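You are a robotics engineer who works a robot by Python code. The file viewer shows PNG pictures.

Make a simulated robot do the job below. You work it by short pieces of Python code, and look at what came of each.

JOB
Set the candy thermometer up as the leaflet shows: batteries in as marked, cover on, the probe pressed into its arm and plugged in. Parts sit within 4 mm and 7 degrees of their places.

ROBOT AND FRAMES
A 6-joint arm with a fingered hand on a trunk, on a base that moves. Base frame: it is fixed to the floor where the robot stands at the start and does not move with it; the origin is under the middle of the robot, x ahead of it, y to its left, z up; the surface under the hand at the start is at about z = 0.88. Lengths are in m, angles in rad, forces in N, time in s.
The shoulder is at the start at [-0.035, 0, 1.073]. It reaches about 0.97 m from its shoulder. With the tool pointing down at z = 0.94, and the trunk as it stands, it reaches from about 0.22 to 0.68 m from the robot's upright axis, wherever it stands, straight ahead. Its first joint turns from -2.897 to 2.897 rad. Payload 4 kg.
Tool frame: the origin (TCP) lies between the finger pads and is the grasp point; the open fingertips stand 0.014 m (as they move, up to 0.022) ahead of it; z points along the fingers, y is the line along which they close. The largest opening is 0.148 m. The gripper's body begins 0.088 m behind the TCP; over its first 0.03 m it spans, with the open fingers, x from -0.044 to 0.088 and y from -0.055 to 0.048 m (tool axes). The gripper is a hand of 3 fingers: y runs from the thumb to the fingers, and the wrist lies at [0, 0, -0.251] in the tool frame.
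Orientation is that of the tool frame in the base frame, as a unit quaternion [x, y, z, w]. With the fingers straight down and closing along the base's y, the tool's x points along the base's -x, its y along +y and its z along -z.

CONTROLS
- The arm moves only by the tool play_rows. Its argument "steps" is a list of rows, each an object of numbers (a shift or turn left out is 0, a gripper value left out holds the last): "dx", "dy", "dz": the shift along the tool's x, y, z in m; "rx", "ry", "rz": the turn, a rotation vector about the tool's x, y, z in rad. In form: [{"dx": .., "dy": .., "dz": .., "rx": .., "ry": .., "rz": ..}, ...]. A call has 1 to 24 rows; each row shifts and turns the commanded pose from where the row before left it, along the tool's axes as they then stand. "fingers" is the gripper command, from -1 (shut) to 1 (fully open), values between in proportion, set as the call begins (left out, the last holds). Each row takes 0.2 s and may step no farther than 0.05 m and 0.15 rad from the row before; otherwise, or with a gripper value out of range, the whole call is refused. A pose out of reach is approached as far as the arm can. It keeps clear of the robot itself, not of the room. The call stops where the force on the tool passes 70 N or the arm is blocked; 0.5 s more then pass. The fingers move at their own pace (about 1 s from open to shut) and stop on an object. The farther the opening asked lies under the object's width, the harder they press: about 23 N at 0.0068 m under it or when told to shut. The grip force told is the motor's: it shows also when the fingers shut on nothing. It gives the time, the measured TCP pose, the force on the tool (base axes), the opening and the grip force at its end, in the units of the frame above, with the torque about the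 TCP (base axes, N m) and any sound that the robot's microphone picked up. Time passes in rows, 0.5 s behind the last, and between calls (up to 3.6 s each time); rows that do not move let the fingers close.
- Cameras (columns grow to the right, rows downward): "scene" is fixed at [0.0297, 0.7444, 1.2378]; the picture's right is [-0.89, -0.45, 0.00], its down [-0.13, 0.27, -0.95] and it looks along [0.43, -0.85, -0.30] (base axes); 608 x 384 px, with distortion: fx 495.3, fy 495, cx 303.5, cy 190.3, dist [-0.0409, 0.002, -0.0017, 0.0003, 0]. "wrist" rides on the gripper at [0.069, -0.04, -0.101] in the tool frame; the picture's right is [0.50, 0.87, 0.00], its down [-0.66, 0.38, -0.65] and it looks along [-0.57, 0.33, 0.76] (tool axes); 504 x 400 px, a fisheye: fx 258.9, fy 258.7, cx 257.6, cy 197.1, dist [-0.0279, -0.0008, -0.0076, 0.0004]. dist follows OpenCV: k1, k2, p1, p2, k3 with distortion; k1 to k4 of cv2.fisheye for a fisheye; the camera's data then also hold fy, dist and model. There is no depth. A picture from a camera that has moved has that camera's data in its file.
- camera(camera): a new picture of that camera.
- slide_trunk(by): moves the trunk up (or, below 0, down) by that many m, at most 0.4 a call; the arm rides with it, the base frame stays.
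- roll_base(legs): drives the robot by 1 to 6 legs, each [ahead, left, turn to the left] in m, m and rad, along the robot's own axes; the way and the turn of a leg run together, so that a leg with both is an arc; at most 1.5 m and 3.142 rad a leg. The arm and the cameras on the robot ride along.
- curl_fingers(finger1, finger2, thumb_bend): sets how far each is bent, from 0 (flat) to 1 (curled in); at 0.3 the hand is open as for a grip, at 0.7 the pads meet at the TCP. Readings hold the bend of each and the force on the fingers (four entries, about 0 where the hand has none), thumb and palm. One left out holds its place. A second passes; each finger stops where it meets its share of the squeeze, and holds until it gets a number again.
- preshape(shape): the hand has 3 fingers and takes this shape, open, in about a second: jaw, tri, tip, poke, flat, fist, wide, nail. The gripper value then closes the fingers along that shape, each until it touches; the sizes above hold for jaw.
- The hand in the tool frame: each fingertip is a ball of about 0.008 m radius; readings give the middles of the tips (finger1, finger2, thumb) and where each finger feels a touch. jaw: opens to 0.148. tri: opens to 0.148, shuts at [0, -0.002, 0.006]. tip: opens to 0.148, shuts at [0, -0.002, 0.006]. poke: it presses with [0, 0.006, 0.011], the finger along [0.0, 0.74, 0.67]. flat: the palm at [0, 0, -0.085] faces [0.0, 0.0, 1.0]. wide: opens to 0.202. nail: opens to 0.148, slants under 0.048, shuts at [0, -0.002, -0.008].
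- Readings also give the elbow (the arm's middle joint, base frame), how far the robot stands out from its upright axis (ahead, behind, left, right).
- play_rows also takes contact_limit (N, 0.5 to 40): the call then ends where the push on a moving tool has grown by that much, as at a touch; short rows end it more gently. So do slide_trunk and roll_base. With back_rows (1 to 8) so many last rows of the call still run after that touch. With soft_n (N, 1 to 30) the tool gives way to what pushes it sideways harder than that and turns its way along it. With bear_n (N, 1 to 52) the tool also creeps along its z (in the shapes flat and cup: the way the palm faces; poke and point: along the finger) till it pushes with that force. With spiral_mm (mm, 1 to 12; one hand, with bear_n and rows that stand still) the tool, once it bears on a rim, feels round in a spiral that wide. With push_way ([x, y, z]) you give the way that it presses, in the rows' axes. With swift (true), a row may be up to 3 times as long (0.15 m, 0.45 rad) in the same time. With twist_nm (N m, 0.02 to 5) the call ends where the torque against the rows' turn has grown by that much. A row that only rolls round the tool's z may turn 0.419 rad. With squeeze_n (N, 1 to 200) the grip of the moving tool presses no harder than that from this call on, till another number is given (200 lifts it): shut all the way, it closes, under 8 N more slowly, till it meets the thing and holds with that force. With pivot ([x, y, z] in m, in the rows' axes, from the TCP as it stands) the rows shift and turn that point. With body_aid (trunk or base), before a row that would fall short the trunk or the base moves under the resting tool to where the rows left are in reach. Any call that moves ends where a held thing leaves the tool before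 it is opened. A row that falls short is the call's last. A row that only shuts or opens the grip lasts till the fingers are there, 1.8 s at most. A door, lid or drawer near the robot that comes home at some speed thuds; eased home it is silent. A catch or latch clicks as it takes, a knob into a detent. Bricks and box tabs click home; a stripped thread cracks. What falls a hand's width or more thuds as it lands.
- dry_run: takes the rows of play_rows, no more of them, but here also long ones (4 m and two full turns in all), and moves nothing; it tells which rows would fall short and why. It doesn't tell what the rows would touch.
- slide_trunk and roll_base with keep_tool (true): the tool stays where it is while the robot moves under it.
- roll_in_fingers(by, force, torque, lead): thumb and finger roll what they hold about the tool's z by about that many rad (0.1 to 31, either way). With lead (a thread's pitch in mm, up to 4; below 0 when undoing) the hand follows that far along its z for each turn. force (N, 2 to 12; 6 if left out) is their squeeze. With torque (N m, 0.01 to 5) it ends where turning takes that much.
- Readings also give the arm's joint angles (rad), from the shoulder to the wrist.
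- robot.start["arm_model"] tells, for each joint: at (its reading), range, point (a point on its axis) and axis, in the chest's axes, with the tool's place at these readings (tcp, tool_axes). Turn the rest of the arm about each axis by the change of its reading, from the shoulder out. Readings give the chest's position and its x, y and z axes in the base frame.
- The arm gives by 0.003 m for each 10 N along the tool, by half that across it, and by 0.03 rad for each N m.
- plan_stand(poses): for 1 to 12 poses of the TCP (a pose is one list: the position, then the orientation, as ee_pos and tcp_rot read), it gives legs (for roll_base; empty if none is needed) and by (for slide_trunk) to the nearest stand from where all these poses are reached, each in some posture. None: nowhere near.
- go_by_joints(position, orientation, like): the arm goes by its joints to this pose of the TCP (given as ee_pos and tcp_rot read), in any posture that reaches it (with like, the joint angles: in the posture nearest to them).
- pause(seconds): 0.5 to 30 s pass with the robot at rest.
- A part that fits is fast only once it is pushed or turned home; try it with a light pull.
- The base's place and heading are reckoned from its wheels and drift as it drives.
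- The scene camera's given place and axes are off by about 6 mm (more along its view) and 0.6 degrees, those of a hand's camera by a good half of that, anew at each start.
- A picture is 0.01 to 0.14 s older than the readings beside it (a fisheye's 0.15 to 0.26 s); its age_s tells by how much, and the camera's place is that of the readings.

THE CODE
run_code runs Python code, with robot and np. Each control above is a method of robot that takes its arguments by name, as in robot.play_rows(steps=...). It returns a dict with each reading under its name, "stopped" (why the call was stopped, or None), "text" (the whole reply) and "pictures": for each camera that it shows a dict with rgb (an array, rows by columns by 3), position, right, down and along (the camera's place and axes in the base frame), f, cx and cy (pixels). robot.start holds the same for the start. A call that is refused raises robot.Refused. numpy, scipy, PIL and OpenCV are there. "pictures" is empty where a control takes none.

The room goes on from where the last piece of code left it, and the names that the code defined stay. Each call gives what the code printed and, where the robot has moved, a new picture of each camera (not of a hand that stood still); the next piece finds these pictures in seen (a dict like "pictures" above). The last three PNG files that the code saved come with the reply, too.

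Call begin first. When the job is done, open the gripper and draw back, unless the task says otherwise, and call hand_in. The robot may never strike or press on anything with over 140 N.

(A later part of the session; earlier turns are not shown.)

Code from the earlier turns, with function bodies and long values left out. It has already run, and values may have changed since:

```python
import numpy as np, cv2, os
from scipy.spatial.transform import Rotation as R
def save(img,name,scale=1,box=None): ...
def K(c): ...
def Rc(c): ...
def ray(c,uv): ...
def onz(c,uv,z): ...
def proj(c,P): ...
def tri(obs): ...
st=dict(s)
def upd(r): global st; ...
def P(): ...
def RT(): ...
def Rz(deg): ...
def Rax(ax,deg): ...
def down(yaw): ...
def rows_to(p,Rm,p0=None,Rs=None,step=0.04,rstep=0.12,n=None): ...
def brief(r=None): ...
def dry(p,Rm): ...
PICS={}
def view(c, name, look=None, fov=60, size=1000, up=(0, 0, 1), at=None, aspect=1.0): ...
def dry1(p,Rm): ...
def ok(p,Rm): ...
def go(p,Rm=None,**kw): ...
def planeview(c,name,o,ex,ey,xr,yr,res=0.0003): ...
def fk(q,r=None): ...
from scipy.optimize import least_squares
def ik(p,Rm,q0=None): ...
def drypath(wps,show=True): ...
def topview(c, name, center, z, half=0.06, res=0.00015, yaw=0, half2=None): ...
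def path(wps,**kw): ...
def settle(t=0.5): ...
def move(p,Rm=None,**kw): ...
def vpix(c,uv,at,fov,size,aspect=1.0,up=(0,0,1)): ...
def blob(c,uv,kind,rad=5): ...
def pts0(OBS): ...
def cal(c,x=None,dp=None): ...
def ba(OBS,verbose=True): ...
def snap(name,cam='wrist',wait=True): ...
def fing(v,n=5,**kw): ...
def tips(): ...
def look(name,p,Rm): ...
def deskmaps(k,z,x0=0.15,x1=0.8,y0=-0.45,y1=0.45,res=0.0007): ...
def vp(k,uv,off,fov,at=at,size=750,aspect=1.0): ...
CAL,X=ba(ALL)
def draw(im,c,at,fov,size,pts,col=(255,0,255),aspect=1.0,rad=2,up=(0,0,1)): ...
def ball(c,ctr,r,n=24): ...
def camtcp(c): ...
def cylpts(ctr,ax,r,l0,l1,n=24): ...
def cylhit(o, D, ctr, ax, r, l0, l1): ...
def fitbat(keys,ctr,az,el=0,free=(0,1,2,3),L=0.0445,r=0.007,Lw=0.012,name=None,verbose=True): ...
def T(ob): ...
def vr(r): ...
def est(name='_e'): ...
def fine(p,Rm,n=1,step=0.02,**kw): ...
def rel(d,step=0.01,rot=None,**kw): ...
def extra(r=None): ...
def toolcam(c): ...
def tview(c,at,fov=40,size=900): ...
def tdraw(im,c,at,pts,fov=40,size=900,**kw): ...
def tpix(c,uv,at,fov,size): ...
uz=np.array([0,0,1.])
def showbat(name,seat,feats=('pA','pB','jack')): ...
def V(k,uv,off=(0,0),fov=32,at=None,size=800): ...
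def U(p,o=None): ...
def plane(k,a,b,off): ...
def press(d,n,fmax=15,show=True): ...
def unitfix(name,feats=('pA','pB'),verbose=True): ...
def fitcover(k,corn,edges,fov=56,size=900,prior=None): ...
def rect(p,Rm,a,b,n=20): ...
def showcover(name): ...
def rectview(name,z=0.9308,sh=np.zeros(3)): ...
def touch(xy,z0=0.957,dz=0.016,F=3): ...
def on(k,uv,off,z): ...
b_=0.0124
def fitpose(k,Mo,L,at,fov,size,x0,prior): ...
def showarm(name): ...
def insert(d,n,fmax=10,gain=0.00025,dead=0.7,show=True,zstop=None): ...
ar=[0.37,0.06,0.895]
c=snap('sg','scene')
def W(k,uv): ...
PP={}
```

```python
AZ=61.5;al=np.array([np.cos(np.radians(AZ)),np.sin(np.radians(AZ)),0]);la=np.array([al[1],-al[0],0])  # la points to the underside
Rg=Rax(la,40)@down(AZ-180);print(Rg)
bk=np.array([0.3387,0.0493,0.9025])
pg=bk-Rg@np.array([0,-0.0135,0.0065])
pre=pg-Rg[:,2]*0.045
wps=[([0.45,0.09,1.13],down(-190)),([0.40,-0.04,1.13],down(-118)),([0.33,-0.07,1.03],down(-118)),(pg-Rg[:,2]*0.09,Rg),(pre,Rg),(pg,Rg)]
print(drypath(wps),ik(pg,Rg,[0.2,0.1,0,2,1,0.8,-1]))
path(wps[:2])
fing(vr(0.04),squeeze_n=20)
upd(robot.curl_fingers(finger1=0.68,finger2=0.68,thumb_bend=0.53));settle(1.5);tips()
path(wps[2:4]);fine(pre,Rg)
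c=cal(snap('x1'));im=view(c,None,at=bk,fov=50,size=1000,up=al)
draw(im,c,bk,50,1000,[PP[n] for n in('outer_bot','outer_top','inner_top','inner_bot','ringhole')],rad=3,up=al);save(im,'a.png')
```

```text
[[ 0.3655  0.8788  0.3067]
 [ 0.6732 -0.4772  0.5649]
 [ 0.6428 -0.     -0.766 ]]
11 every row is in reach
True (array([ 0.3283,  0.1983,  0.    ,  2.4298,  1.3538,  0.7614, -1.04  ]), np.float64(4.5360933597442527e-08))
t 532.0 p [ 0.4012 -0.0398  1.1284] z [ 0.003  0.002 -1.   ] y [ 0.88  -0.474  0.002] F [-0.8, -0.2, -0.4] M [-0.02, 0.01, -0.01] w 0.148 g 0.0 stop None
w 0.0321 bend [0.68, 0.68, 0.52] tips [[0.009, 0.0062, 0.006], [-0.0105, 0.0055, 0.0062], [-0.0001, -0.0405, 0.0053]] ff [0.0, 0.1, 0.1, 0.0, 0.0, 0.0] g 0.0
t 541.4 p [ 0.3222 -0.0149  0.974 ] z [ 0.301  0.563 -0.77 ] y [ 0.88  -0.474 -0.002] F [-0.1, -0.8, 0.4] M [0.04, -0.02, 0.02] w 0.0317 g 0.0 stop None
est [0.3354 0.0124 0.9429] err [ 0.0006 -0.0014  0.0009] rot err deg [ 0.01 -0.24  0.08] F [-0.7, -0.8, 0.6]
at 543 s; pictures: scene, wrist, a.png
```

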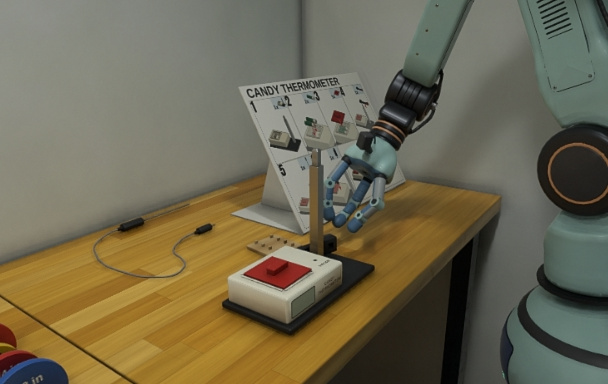

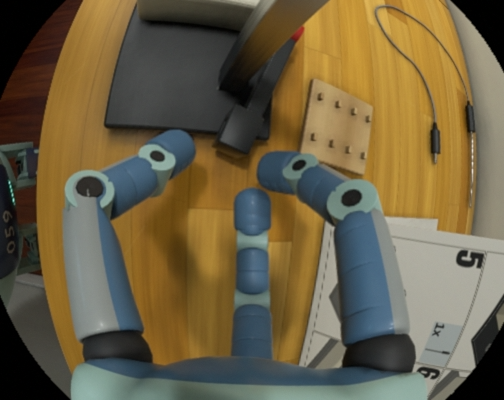

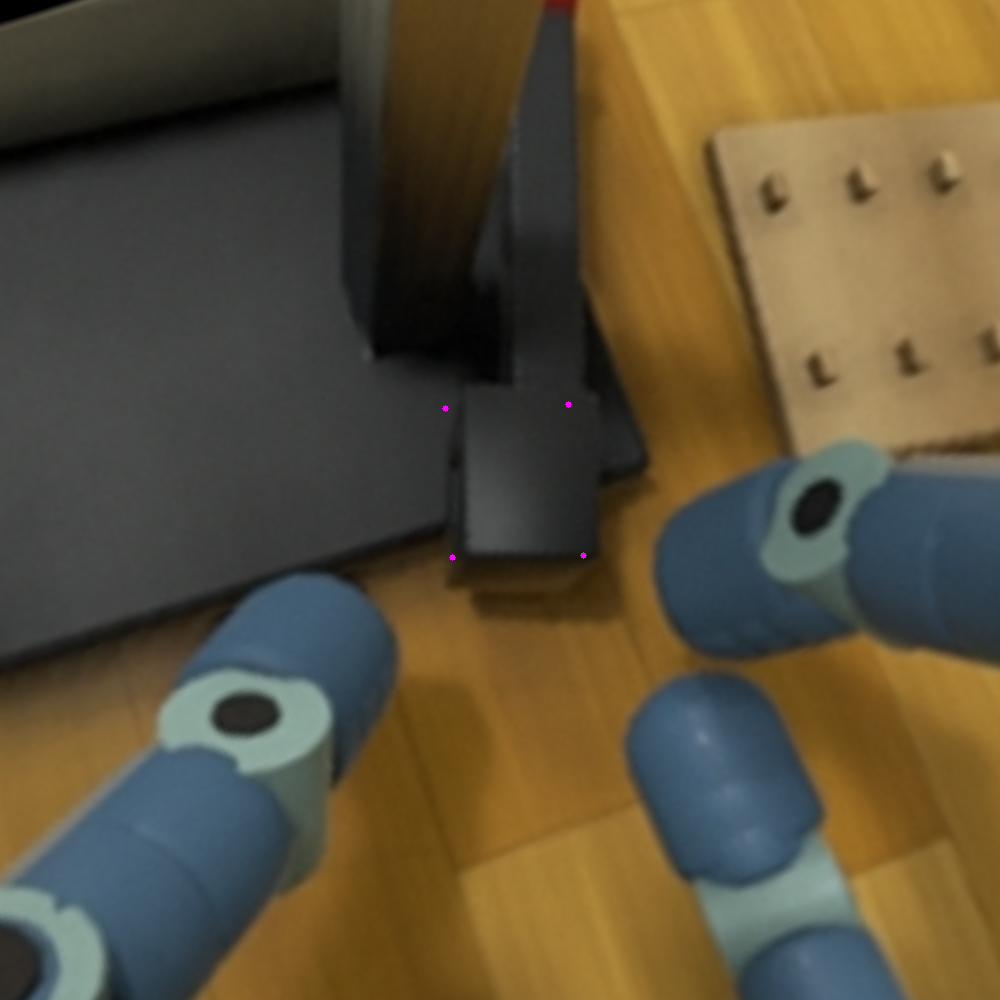

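```python
def XP(uv): return ('x1',vpix(cal(PICS['x1']),uv,bk,50,1000,up=al))
Q=[]
for n,(a,b,c_) in dict(outer_bot=((424,260),(1290,297),(598,553)),outer_top=((495,225),(1341,265),(466,553)),inner_top=((548,305),(1404,312),(466,386)),inner_bot=((478,342),(1357,347),(598,390))).items():
    p_,e=T([W('r0',a),W('r1',b),XP(c_)]);print(n,p_,e);Q.append(onz(cal(PICS['x1']),XP(c_)[1],0.9145))
Q=np.array(Q);print(Q,Q.mean(0),np.linalg.norm(Q[0]-Q[1]),np.linalg.norm(Q[1]-Q[2]))
pc,Rcm=camtcp(PICS['x1'])
bk2=Q.mean(0)-[0,0,0.0122]
pg=bk2-Rg@np.array([0,-0.0135,0.006])
d=pg-pc;dz=d@Rg[:,2];print(d,dz)
rel(d-dz*Rg[:,2])
r=rel(dz*Rg[:,2],step=0.003,contact_limit=2.0);extra(r)
c=cal(snap('x2'));view(c,'a.png',at=bk2,fov=50,size=1000,up=al)
c=snap('sg','scene');save(c['rgb'],'b.png',6,(270,120,420,280))
```

```text
outer_bot [0.3433 0.0346 0.918 ] [array([0.6, 0. ]), array([0.2, 0.1]), array([-0.9, -1.4])]
outer_top [0.3265 0.043  0.9177] [array([ 0.5, -0.1]), array([0.3, 0.2]), array([-0.9, -1.2])]
inner_top [0.3383 0.0645 0.9174] [array([ 0.5, -0.5]), array([-0.1,  0.6]), array([-0.7, -0.3])]
inner_bot [0.3552 0.0564 0.9179] [array([ 0.9, -0.5]), array([0.6, 0.6]), array([-1.5, -2. ])]
[[0.3449 0.0339 0.9145]
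 [0.3276 0.0427 0.9145]
 [0.3395 0.0651 0.9145]
 [0.3575 0.0559 0.9145]] [0.3423 0.0494 0.9145] 0.019416481564715482 0.02542545334481435
[ 0.0161  0.026  -0.0359] 0.04710589498868162
t 543.8 p [0.3358 0.0124 0.9432] z [ 0.308  0.565 -0.766] y [ 0.88  -0.475  0.004] F [-0.2, -0.4, 0.2] M [0.01, 0.01, -0.01] w 0.0317 g 0.1 stop None
t 547.4 p [0.3512 0.0398 0.907 ] z [ 0.308  0.565 -0.766] y [ 0.88  -0.475  0.004] F [0.2, 0.9, -0.9] M [0.01, 0.0, 0.03] w 0.0317 g 0.0 stop None
    finger forces: [0.0, 0.0, 0.0, 0.0, 0.0, 0.0]
    fingertips: [[0.009, 0.0062, 0.006], [-0.0105, 0.0055, 0.0062], [-0.0001, -0.0405, 0.0053]]
at 548 s; pictures: scene, wrist, a.png, b.png
```

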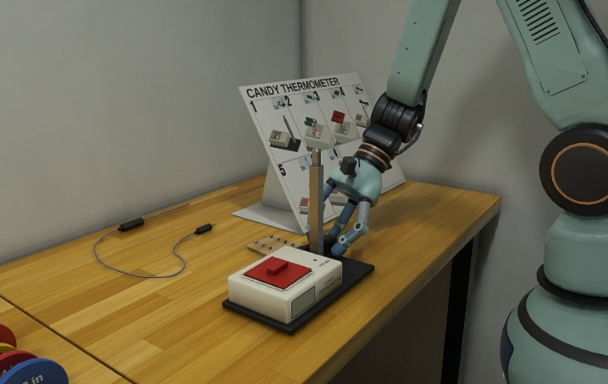

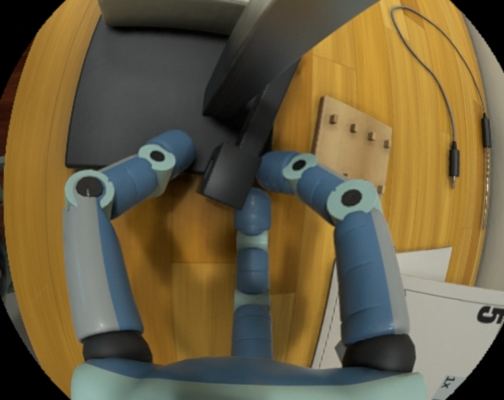

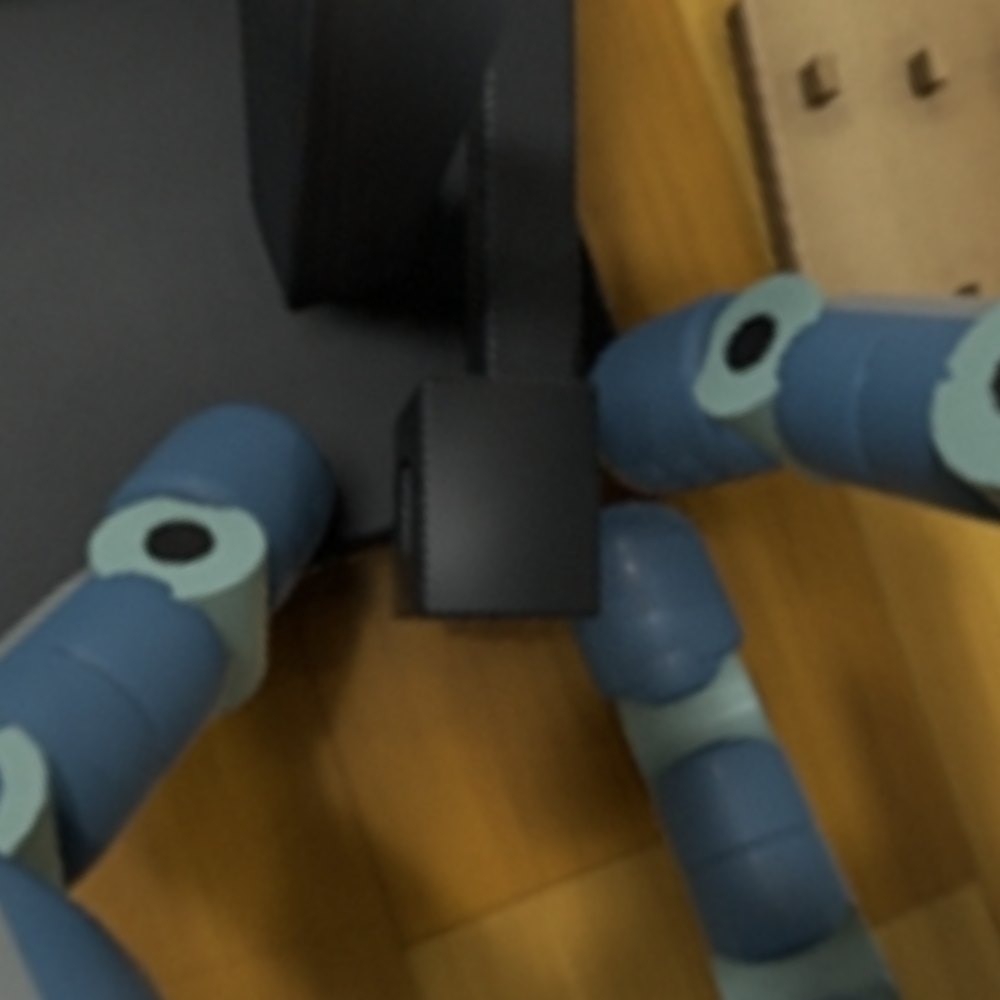

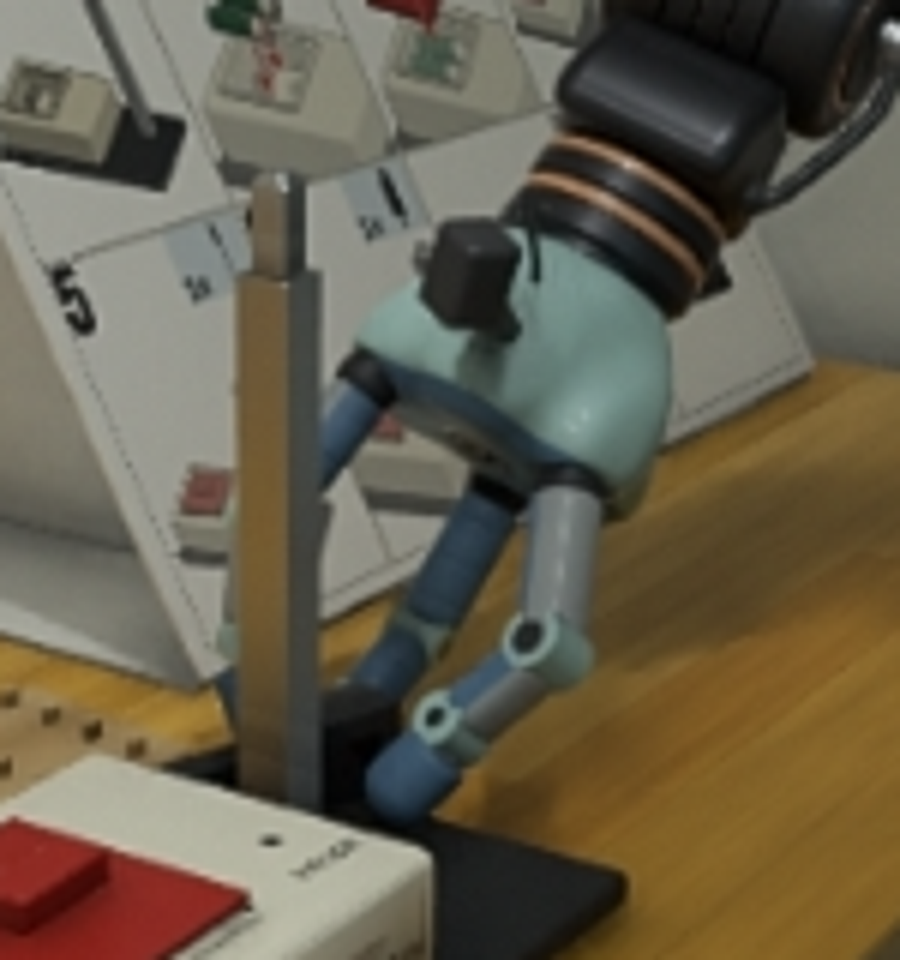

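```python
rel(-0.001*la-0.001*al)
r=upd(robot.curl_fingers(thumb_bend=0.70));settle(1);brief();extra()
i0=view(cal(snap('x3')),None,at=bk2,fov=60,size=800,up=al)
r=rel(np.array([0,0,0.012])+0.004*la,step=0.002,contact_limit=5);extra(r)
i1=view(cal(snap('x4')),None,at=bk2+[0,0,0.012],fov=60,size=800,up=al)
save(np.hstack([i0,i1]),'a.png')
c=snap('sg','scene');save(c['rgb'],'b.png',8,(260,190,390,280))
```

```text
t 549.0 p [0.3497 0.04   0.907 ] z [ 0.308  0.565 -0.766] y [ 0.88  -0.475  0.004] F [-0.4, -0.4, 0.7] M [-0.01, 0.01, -0.02] w 0.0317 g 0.0 stop None
t 551.2 p [0.3469 0.0403 0.9108] z [ 0.301  0.574 -0.762] y [ 0.88  -0.474 -0.01 ] F [-2.7, 0.4, 15.2] M [0.34, 0.36, 0.09] w 0.0189 g 12.0 stop None
    mean force: [-3.81, 0.82, 14.78]
    finger forces: [2.6, 2.7, 0.0, 0.0, 19.2, 0.1]
    fingertips: [[0.0096, 0.0048, 0.0048], [-0.0106, 0.0055, 0.0058], [0.0005, -0.0253, 0.013]]
    touch: [[0.0104, -0.0016, 0.0059], [-0.0095, -0.0023, 0.0067], [-0.0026, -0.0278, 0.0194]]
t 553.6 p [0.3531 0.0373 0.9195] z [ 0.311  0.564 -0.765] y [ 0.879 -0.478  0.006] F [0.0, 0.2, -0.6] M [0.03, 0.02, 0.0] w 0.0176 g 8.2 stop None
    finger forces: [4.1, 3.7, 0.0, 0.0, 8.1, 0.1]
    fingertips: [[0.0108, 0.0072, 0.0071], [-0.0104, 0.0067, 0.0062], [0.0001, -0.023, 0.0123]]
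    touch: [[0.0102, 0.0013, 0.0096], [-0.01, 0.0003, 0.0071], [-0.0006, -0.0186, 0.0107]]
at 555 s; pictures: scene, wrist, a.png, b.png
```

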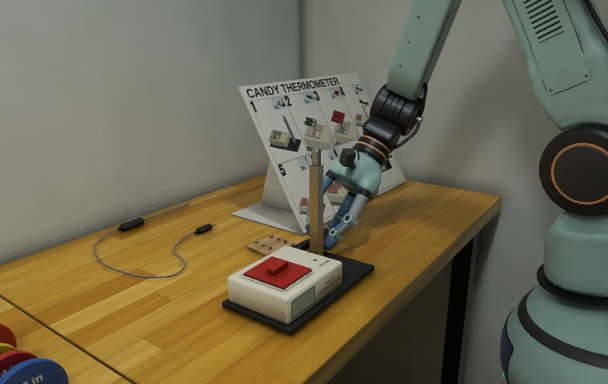

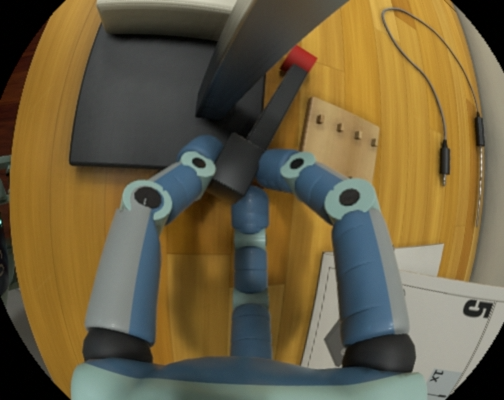

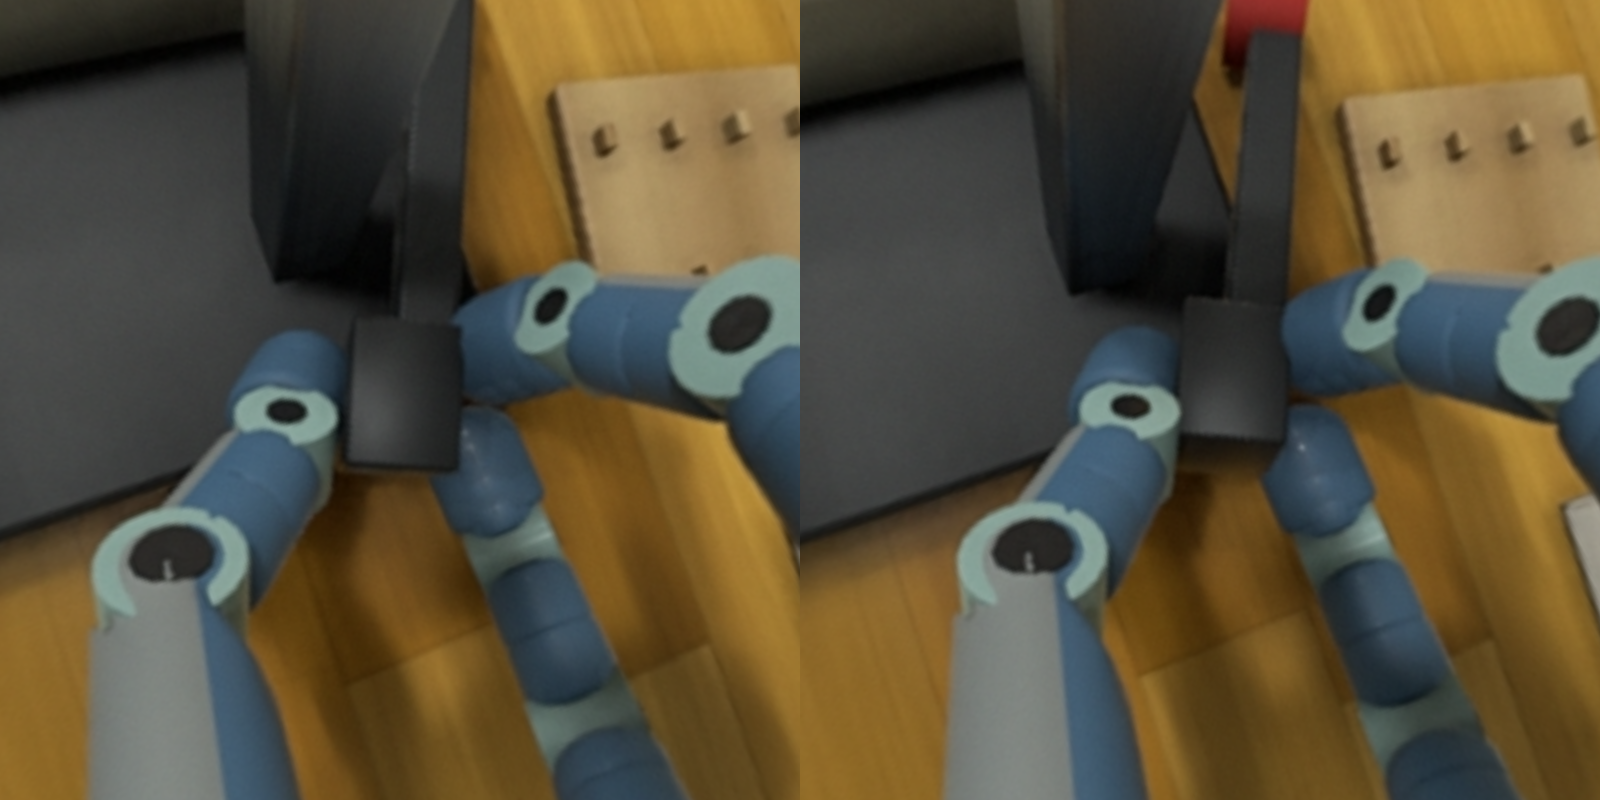

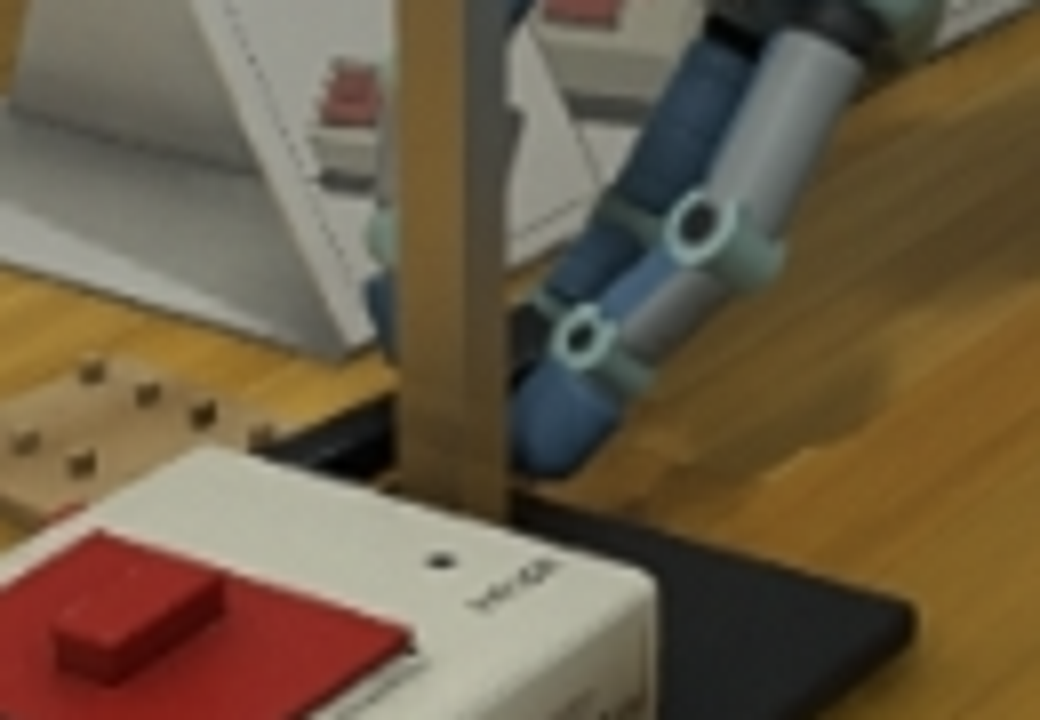

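```python
r=fing(-1,n=6,squeeze_n=20);brief();extra()
i0=view(cal(snap('x5')),None,at=bk2+al*0.04,fov=70,size=800,up=al)
r=rel(np.array([0,0,0.012])+0.004*la,step=0.002,contact_limit=5);extra(r)
i1=view(cal(snap('x6')),None,at=bk2+al*0.04+[0,0,0.012],fov=70,size=800,up=al)
save(np.hstack([i0,i1]),'a.png')
c=snap('sg','scene');save(c['rgb'],'b.png',8,(260,190,390,280))
```

```text
t 555.9 p [0.353  0.0374 0.9193] z [ 0.311  0.564 -0.765] y [ 0.879 -0.476  0.006] F [0.9, 0.4, 0.3] M [-0.03, 0.01, -0.01] w 0.0 g 20.6 stop None
    mean force: [-0.03, -0.06, -0.61]
    finger forces: [26.3, 27.1, 0.0, 0.0, 46.7, 0.0]
    fingertips: [[0.0057, 0.0114, 0.0055], [-0.0049, 0.0119, 0.005], [-0.0001, -0.0122, 0.0083]]
    touch: [[0.0029, 0.0091, 0.0053], [-0.0032, 0.0086, 0.005], [0.0001, -0.0125, 0.0058]]
t 558.3 p [0.3564 0.0354 0.9305] z [ 0.31   0.565 -0.764] y [ 0.879 -0.477  0.004] F [0.5, -0.2, -0.7] M [-0.05, -0.03, 0.0] w 0.0 g 20.0 stop None
    finger forces: [26.4, 27.1, 0.0, 0.0, 46.9, 0.0]
    fingertips: [[0.0057, 0.0114, 0.0055], [-0.0049, 0.0119, 0.005], [-0.0001, -0.0122, 0.0083]]
    touch: [[0.0023, 0.0084, 0.0052], [-0.0039, 0.0091, 0.0052], [-0.0004, -0.0135, 0.006]]
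at 559 s; pictures: scene, wrist, a.png, b.png
```

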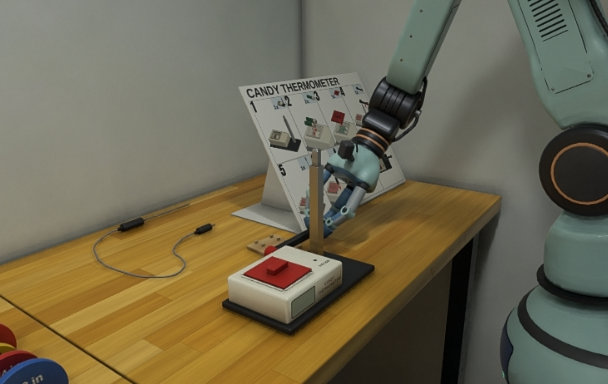

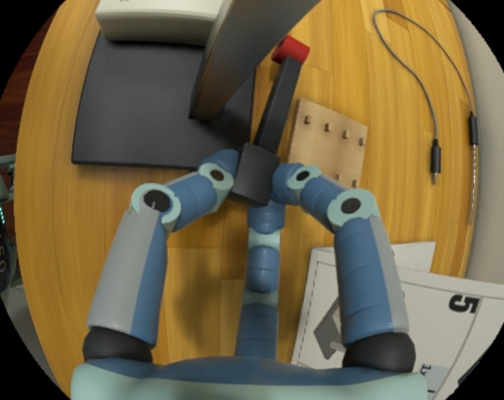

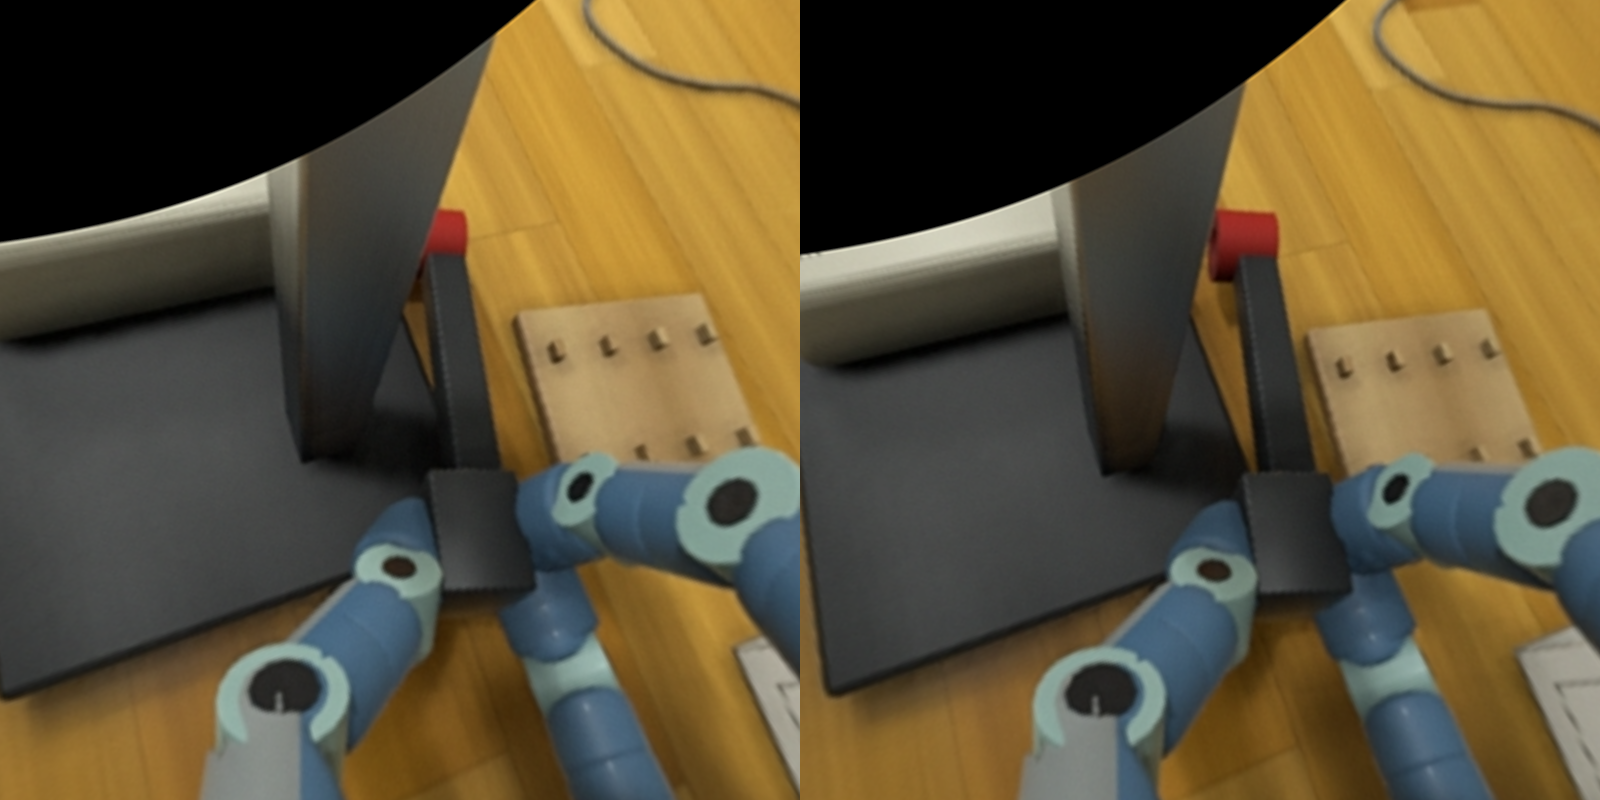

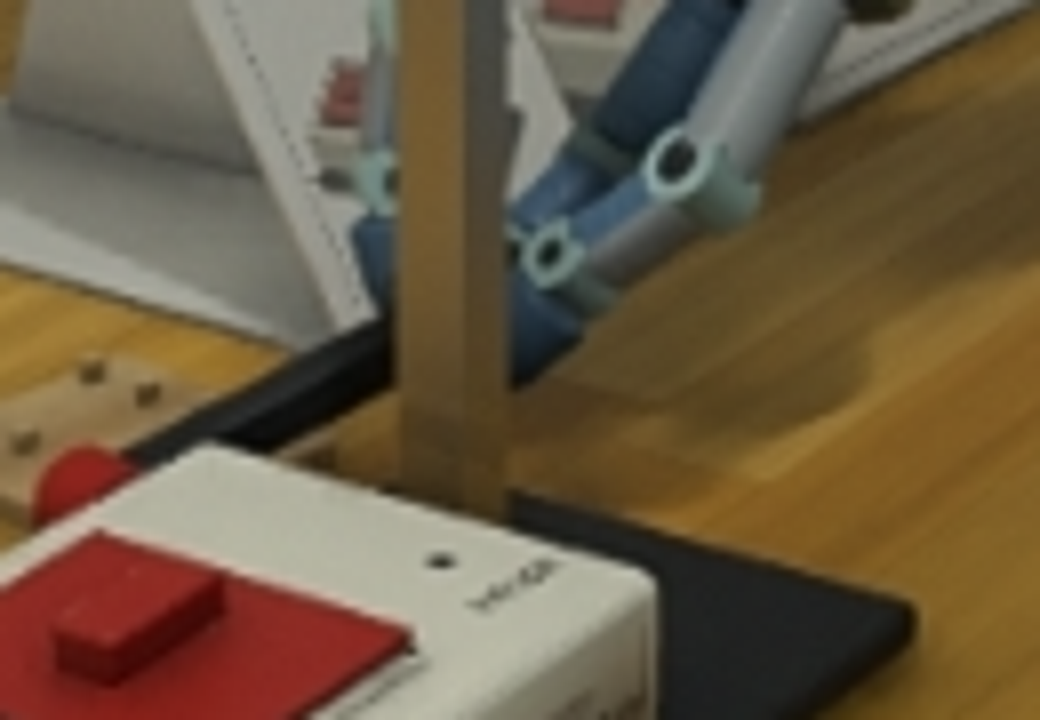

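```python
def fitposeW(k,Mo,uv,p0,R0_,prior):
    tc=toolcam(PICS[k]);uv=np.array(uv)
    def f(x): return np.r_[((proj(tc,p0+x[:3]+Mo@(R.from_rotvec(x[3:]).as_matrix()@R0_).T)-uv)/0.4).ravel(),x/prior]
    r=least_squares(f,np.zeros(6),x_scale=[.001]*3+[.02]*3);sd=np.sqrt(np.diag(np.linalg.inv(r.jac.T@r.jac)))
    print(k,p0+r.x[:3],np.degrees(r.x[3:]).round(1),'sd',sd[:3],np.degrees(sd[3:]).round(1),'rms',np.sqrt(np.mean(r.fun**2)).round(2));return p0+r.x[:3],R.from_rotvec(r.x[3:]).as_matrix()@R0_
c=cal(PICS['x6']);a_=bk2+al*0.04+[0,0,0.012]
uv=[vpix(c,np.array(q)-(800,0),a_,70,800,up=al) for q in [(1245,476),(1330,475),(1349,590),(1257,592),(1217,247)]]
Mo=np.array([(-b_,-b_,0),(-b_,-b_,0.0195),(b_,-b_,0.0195),(b_,-b_,0),(-0.0943,0,0.001)])
Rw=np.array([-al,-uz,la]).T
ap,aR=fitposeW('x6',Mo,uv,np.array([0,-0.011,0.005]),Rg.T@Rw,np.array([.003,.002,.002,.05,.3,.2]))
print('world now',P()+RT()@ap,RT()@aR,'ring',P()+RT()@(ap+aR@Mo[4]))
rel([0.004,-0.004,0.025],step=0.005,contact_limit=6)
rel([-0.005,-0.09,0.0],step=0.008,contact_limit=6)
az2=78;al2=np.array([np.cos(np.radians(az2)),np.sin(np.radians(az2)),0]);la2=np.array([al2[1],-al2[0],0])
Rw2=np.array([-al2,-uz,la2]).T;Rp=Rw2@aR.T;print(Rp)
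tp=np.array([0.275,-0.18,0.8924])-Rp@ap
print(ik(tp,Rp))
path([(np.array([0.32,-0.12,0.96]),RT()),(tp+[0,0,0.03],Rp)],step=0.02)
c=snap('sg','scene');save(c['rgb'],'b.png',7,(330,130,480,250))
```

```text
x6 [-0.0012 -0.0117  0.0103] [  1.1 -10.2  -0.9] sd [0.0005 0.0004 0.0008] [0.7 0.4 0.9] rms 0.87
world now [0.3489 0.0459 0.9217] [[-0.446  -0.0829  0.8912]
 [-0.8776 -0.1553 -0.4536]
 [ 0.176  -0.9844 -0.0034]] ring [0.3918 0.1282 0.9051]
t 561.0 p [0.3604 0.0321 0.9548] z [ 0.308  0.569 -0.762] y [ 0.878 -0.478 -0.002] F [0.8, 0.1, -0.5] M [-0.05, 0.01, 0.01] w 0.0 g 20.2 stop None
t 565.0 p [ 0.3551 -0.0599  0.9557] z [ 0.308  0.569 -0.762] y [ 0.878 -0.478 -0.002] F [0.8, -0.3, -0.6] M [-0.08, -0.01, 0.02] w 0.0 g 20.1 stop None
[[ 0.147   0.9726  0.1802]
 [ 0.6233 -0.2326  0.7466]
 [ 0.768   0.0026 -0.6404]]
(array([ 0.9451,  0.5725, -0.    ,  1.9526,  0.7591,  1.3313, -1.2597]), np.float64(4.459330330228029e-08))
t 568.7 p [ 0.2875 -0.1873  0.9292] z [ 0.181  0.745 -0.642] y [ 0.972 -0.235  0.002] F [-0.7, -0.2, -1.3] M [-0.06, -0.02, 0.03] w 0.0 g 19.8 stop None
at 569 s; pictures: scene, wrist, b.png
```

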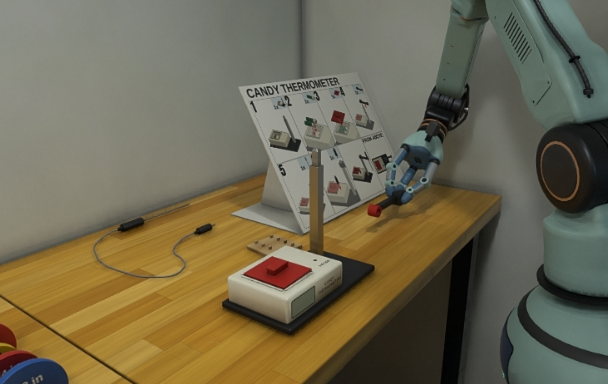

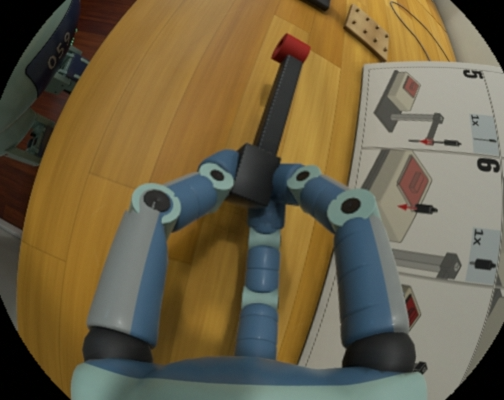

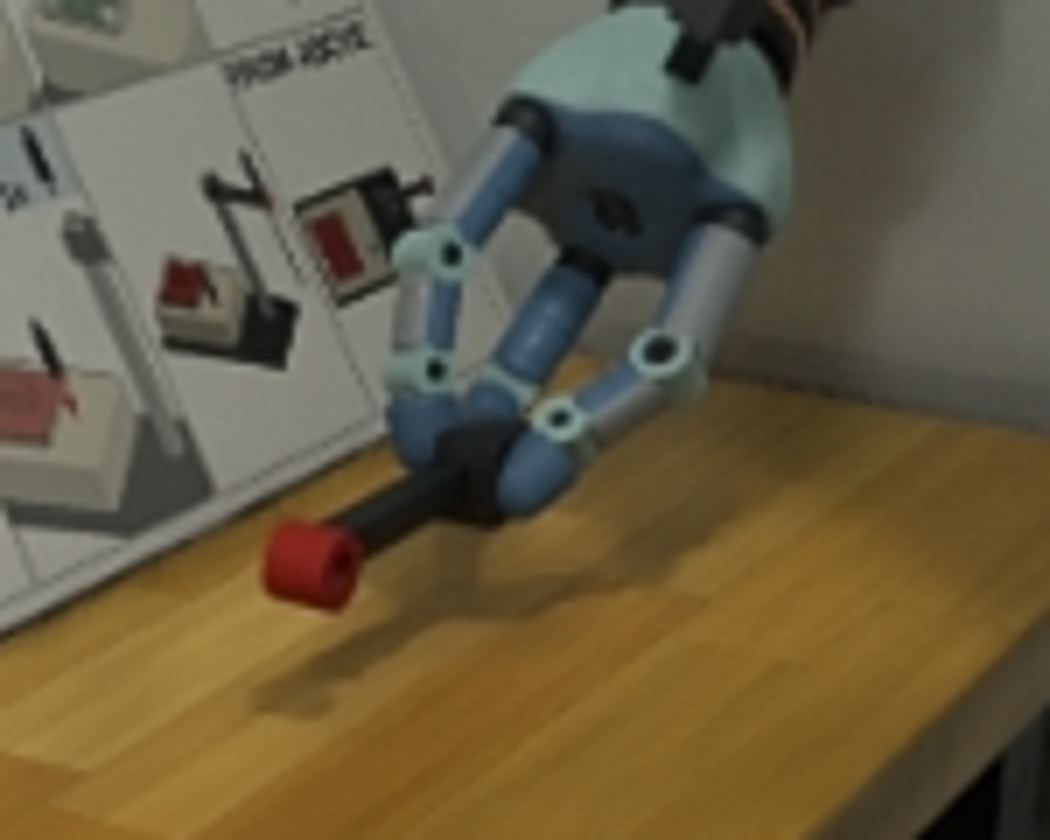

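```python
Rp2=Rax(la2,-5)@Rp;print(Rp2[:,2],Rp2@aR[:,0])
move(P(),Rp2)
r=rel([0,0,-0.034],step=0.002,contact_limit=2.5);extra(r)
print('block ctr',est()[0]+RT()@ap,'ring',est()[0]+RT()@(ap+aR@Mo[4]))
c=snap('sg','scene');save(c['rgb'],'b.png',9,(340,160,460,250))
```

```text
[ 0.168   0.6892 -0.7049] [-0.2071 -0.9744  0.0872]
t 569.9 p [ 0.2869 -0.1887  0.9306] z [ 0.168  0.692 -0.702] y [ 0.974 -0.227  0.009] F [0.4, -0.1, -1.1] M [-0.04, 0.04, -0.04] w 0.0 g 20.4 stop None
t 574.9 p [ 0.2872 -0.1895  0.8979] z [ 0.168  0.695 -0.699] y [ 0.974 -0.227  0.008] F [-1.0, -0.1, 0.2] M [0.05, -0.01, 0.02] w 0.0 g 20.3 stop stopped in row 18: the force on the tool changed by as much as was asked; the commanded pose now lies on the row's line, as far along as the tool got
    finger forces: [27.4, 28.7, 0.0, 0.0, 47.2, 0.1]
    fingertips: [[0.0051, 0.012, 0.005], [-0.0049, 0.0119, 0.005], [-0.0005, -0.0113, 0.0089]]
    touch: [[0.0028, 0.0086, 0.0047], [-0.004, 0.0087, 0.0054], [0.0009, -0.0124, 0.0073]]
    stopped in row 18: the force on the tool changed by as much as was asked; the commanded pose now lies on the row's line, as far along as the tool got
block ctr [ 0.2773 -0.1793  0.8902] ring [ 0.2974 -0.0875  0.8828]
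at 575 s; pictures: scene, wrist, b.png
```

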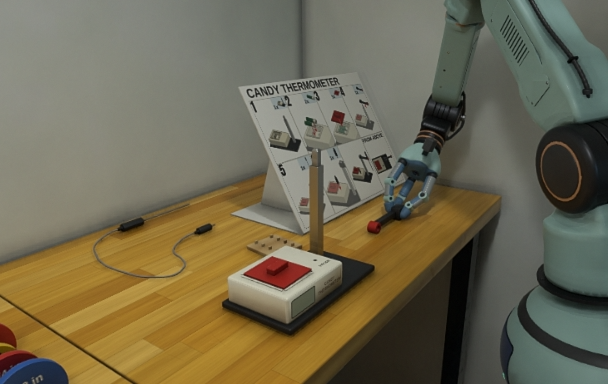

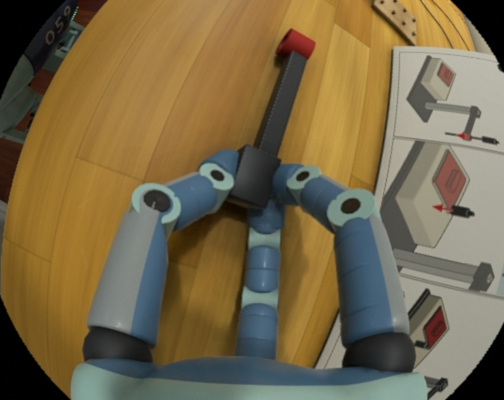

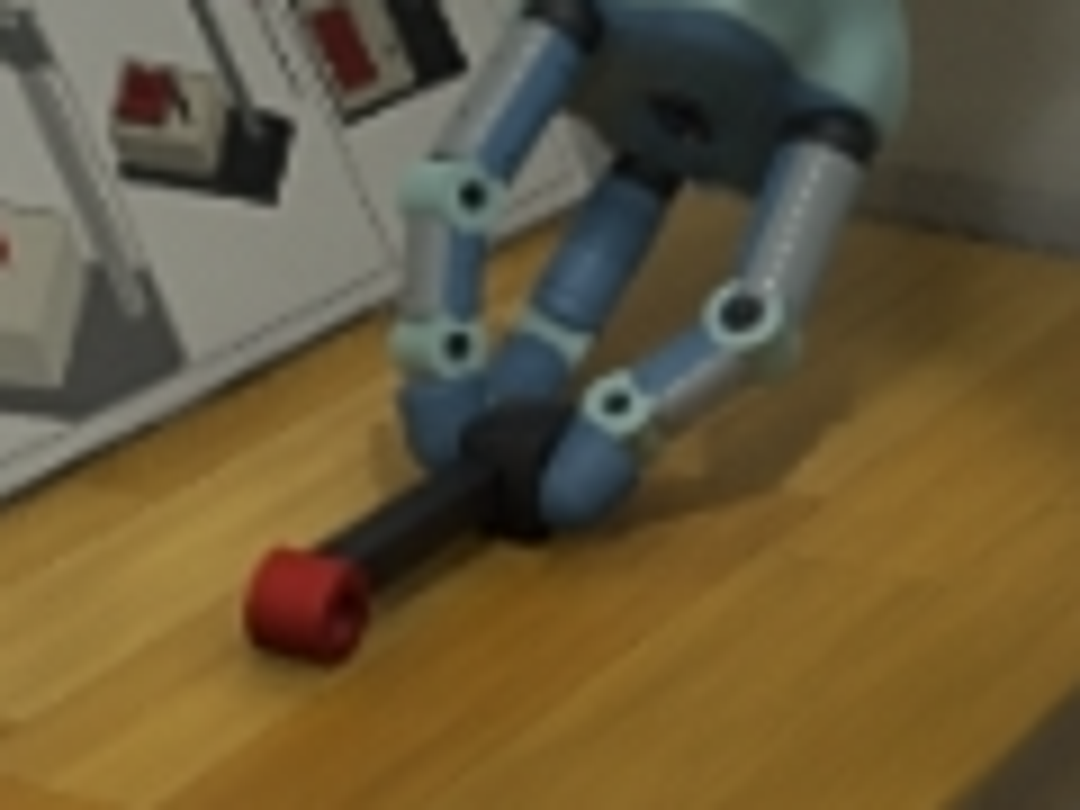

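```python
rel([0,0,0.0008])
r=fing(-1,n=6,squeeze_n=4);brief();extra()
r=upd(robot.curl_fingers(thumb_bend=0.55));settle(1);brief();extra()
r=rel(0.003*la2,step=0.002)
r=rel(-0.035*RT()[:,2]+[0,0,0.01],step=0.004);extra()
Ry=down(az2-180)
path([([0.30,-0.17,0.97],Ry)])
upd(robot.preshape(shape='jaw'))
look('y0',[0.29,-0.15,0.96],Ry)
look('y1',[0.30,-0.145,0.96],down(-40))
ay=[0.29,-0.14,0.895]
save(np.hstack([view(cal(PICS[k]),None,at=ay,fov=50,size=900) for k in('y0','y1')]),'a.png')
```

```text
t 576.0 p [ 0.2866 -0.1881  0.8986] z [ 0.166  0.694 -0.701] y [ 0.974 -0.226  0.008] F [0.2, 0.0, 0.6] M [0.01, -0.02, -0.03] w 0.0 g 20.4 stop None
t 577.7 p [ 0.2868 -0.1886  0.8983] z [ 0.167  0.694 -0.7  ] y [ 0.974 -0.227  0.007] F [0.6, -0.8, -0.6] M [0.06, 0.02, -0.02] w 0.0 g 4.1 stop None
    mean force: [0.09, -0.17, 0.17]
    finger forces: [9.6, 10.5, 0.0, 0.1, 33.0, 0.0]
    fingertips: [[0.0063, 0.0122, 0.0059], [-0.0059, 0.0127, 0.0058], [0.0005, -0.0123, 0.01]]
    touch: [[0.0047, 0.009, 0.0059], [-0.0049, 0.0087, 0.0056], [-0.0003, -0.0126, 0.006]]
t 580.0 p [ 0.2868 -0.1885  0.8982] z [ 0.167  0.693 -0.702] y [ 0.974 -0.226  0.009] F [0.9, -0.5, 0.6] M [-0.01, 0.01, -0.05] w 0.0197 g 0.0 stop None
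    mean force: [0.2, -0.17, 0.33]
    finger forces: [0.1, 0.0, 0.0, 0.0, 0.0, 0.0]
    fingertips: [[0.0067, 0.0063, 0.0049], [-0.0074, 0.007, 0.0048], [-0.0001, -0.0274, 0.0104]]
t 580.9 p [ 0.2878 -0.1882  0.8999] z [ 0.167  0.693 -0.702] y [ 0.974 -0.226  0.009] F [-0.9, 1.1, 0.2] M [-0.03, -0.02, 0.0] w 0.0236 g 0.2 stop None
t 583.4 p [ 0.2819 -0.2139  0.9336] z [ 0.166  0.692 -0.703] y [ 0.974 -0.226  0.008] F [0.3, 0.7, 0.2] M [0.03, -0.01, 0.01] w 0.0282 g 0.1 stop None
    finger forces: [0.0, 0.0, 0.1, 0.0, 0.0, 0.1]
    fingertips: [[0.0067, 0.0063, 0.0049], [-0.0074, 0.007, 0.0048], [0.0, -0.0359, 0.0063]]
t 585.8 p [ 0.3006 -0.1691  0.969 ] z [-0.002 -0.004 -1.   ] y [ 0.977 -0.211 -0.001] F [0.2, 0.7, -0.4] M [0.01, 0.03, 0.02] w 0.0282 g 0.1 stop None
t 588.2 p [ 0.2909 -0.1486  0.9609] z [ 0.003  0.005 -1.   ] y [ 0.977 -0.211  0.002] F [-1.0, 0.0, 0.2] M [-0.02, -0.01, 0.0] w 0.148 g 0.1 stop None
t 591.0 p [ 0.3003 -0.1465  0.9595] z [-0.002 -0.006 -1.   ] y [ 0.643  0.766 -0.006] F [0.2, -1.0, 0.3] M [0.01, -0.01, -0.01] w 0.148 g 0.1 stop None
at 591 s; pictures: scene, wrist, a.png
```

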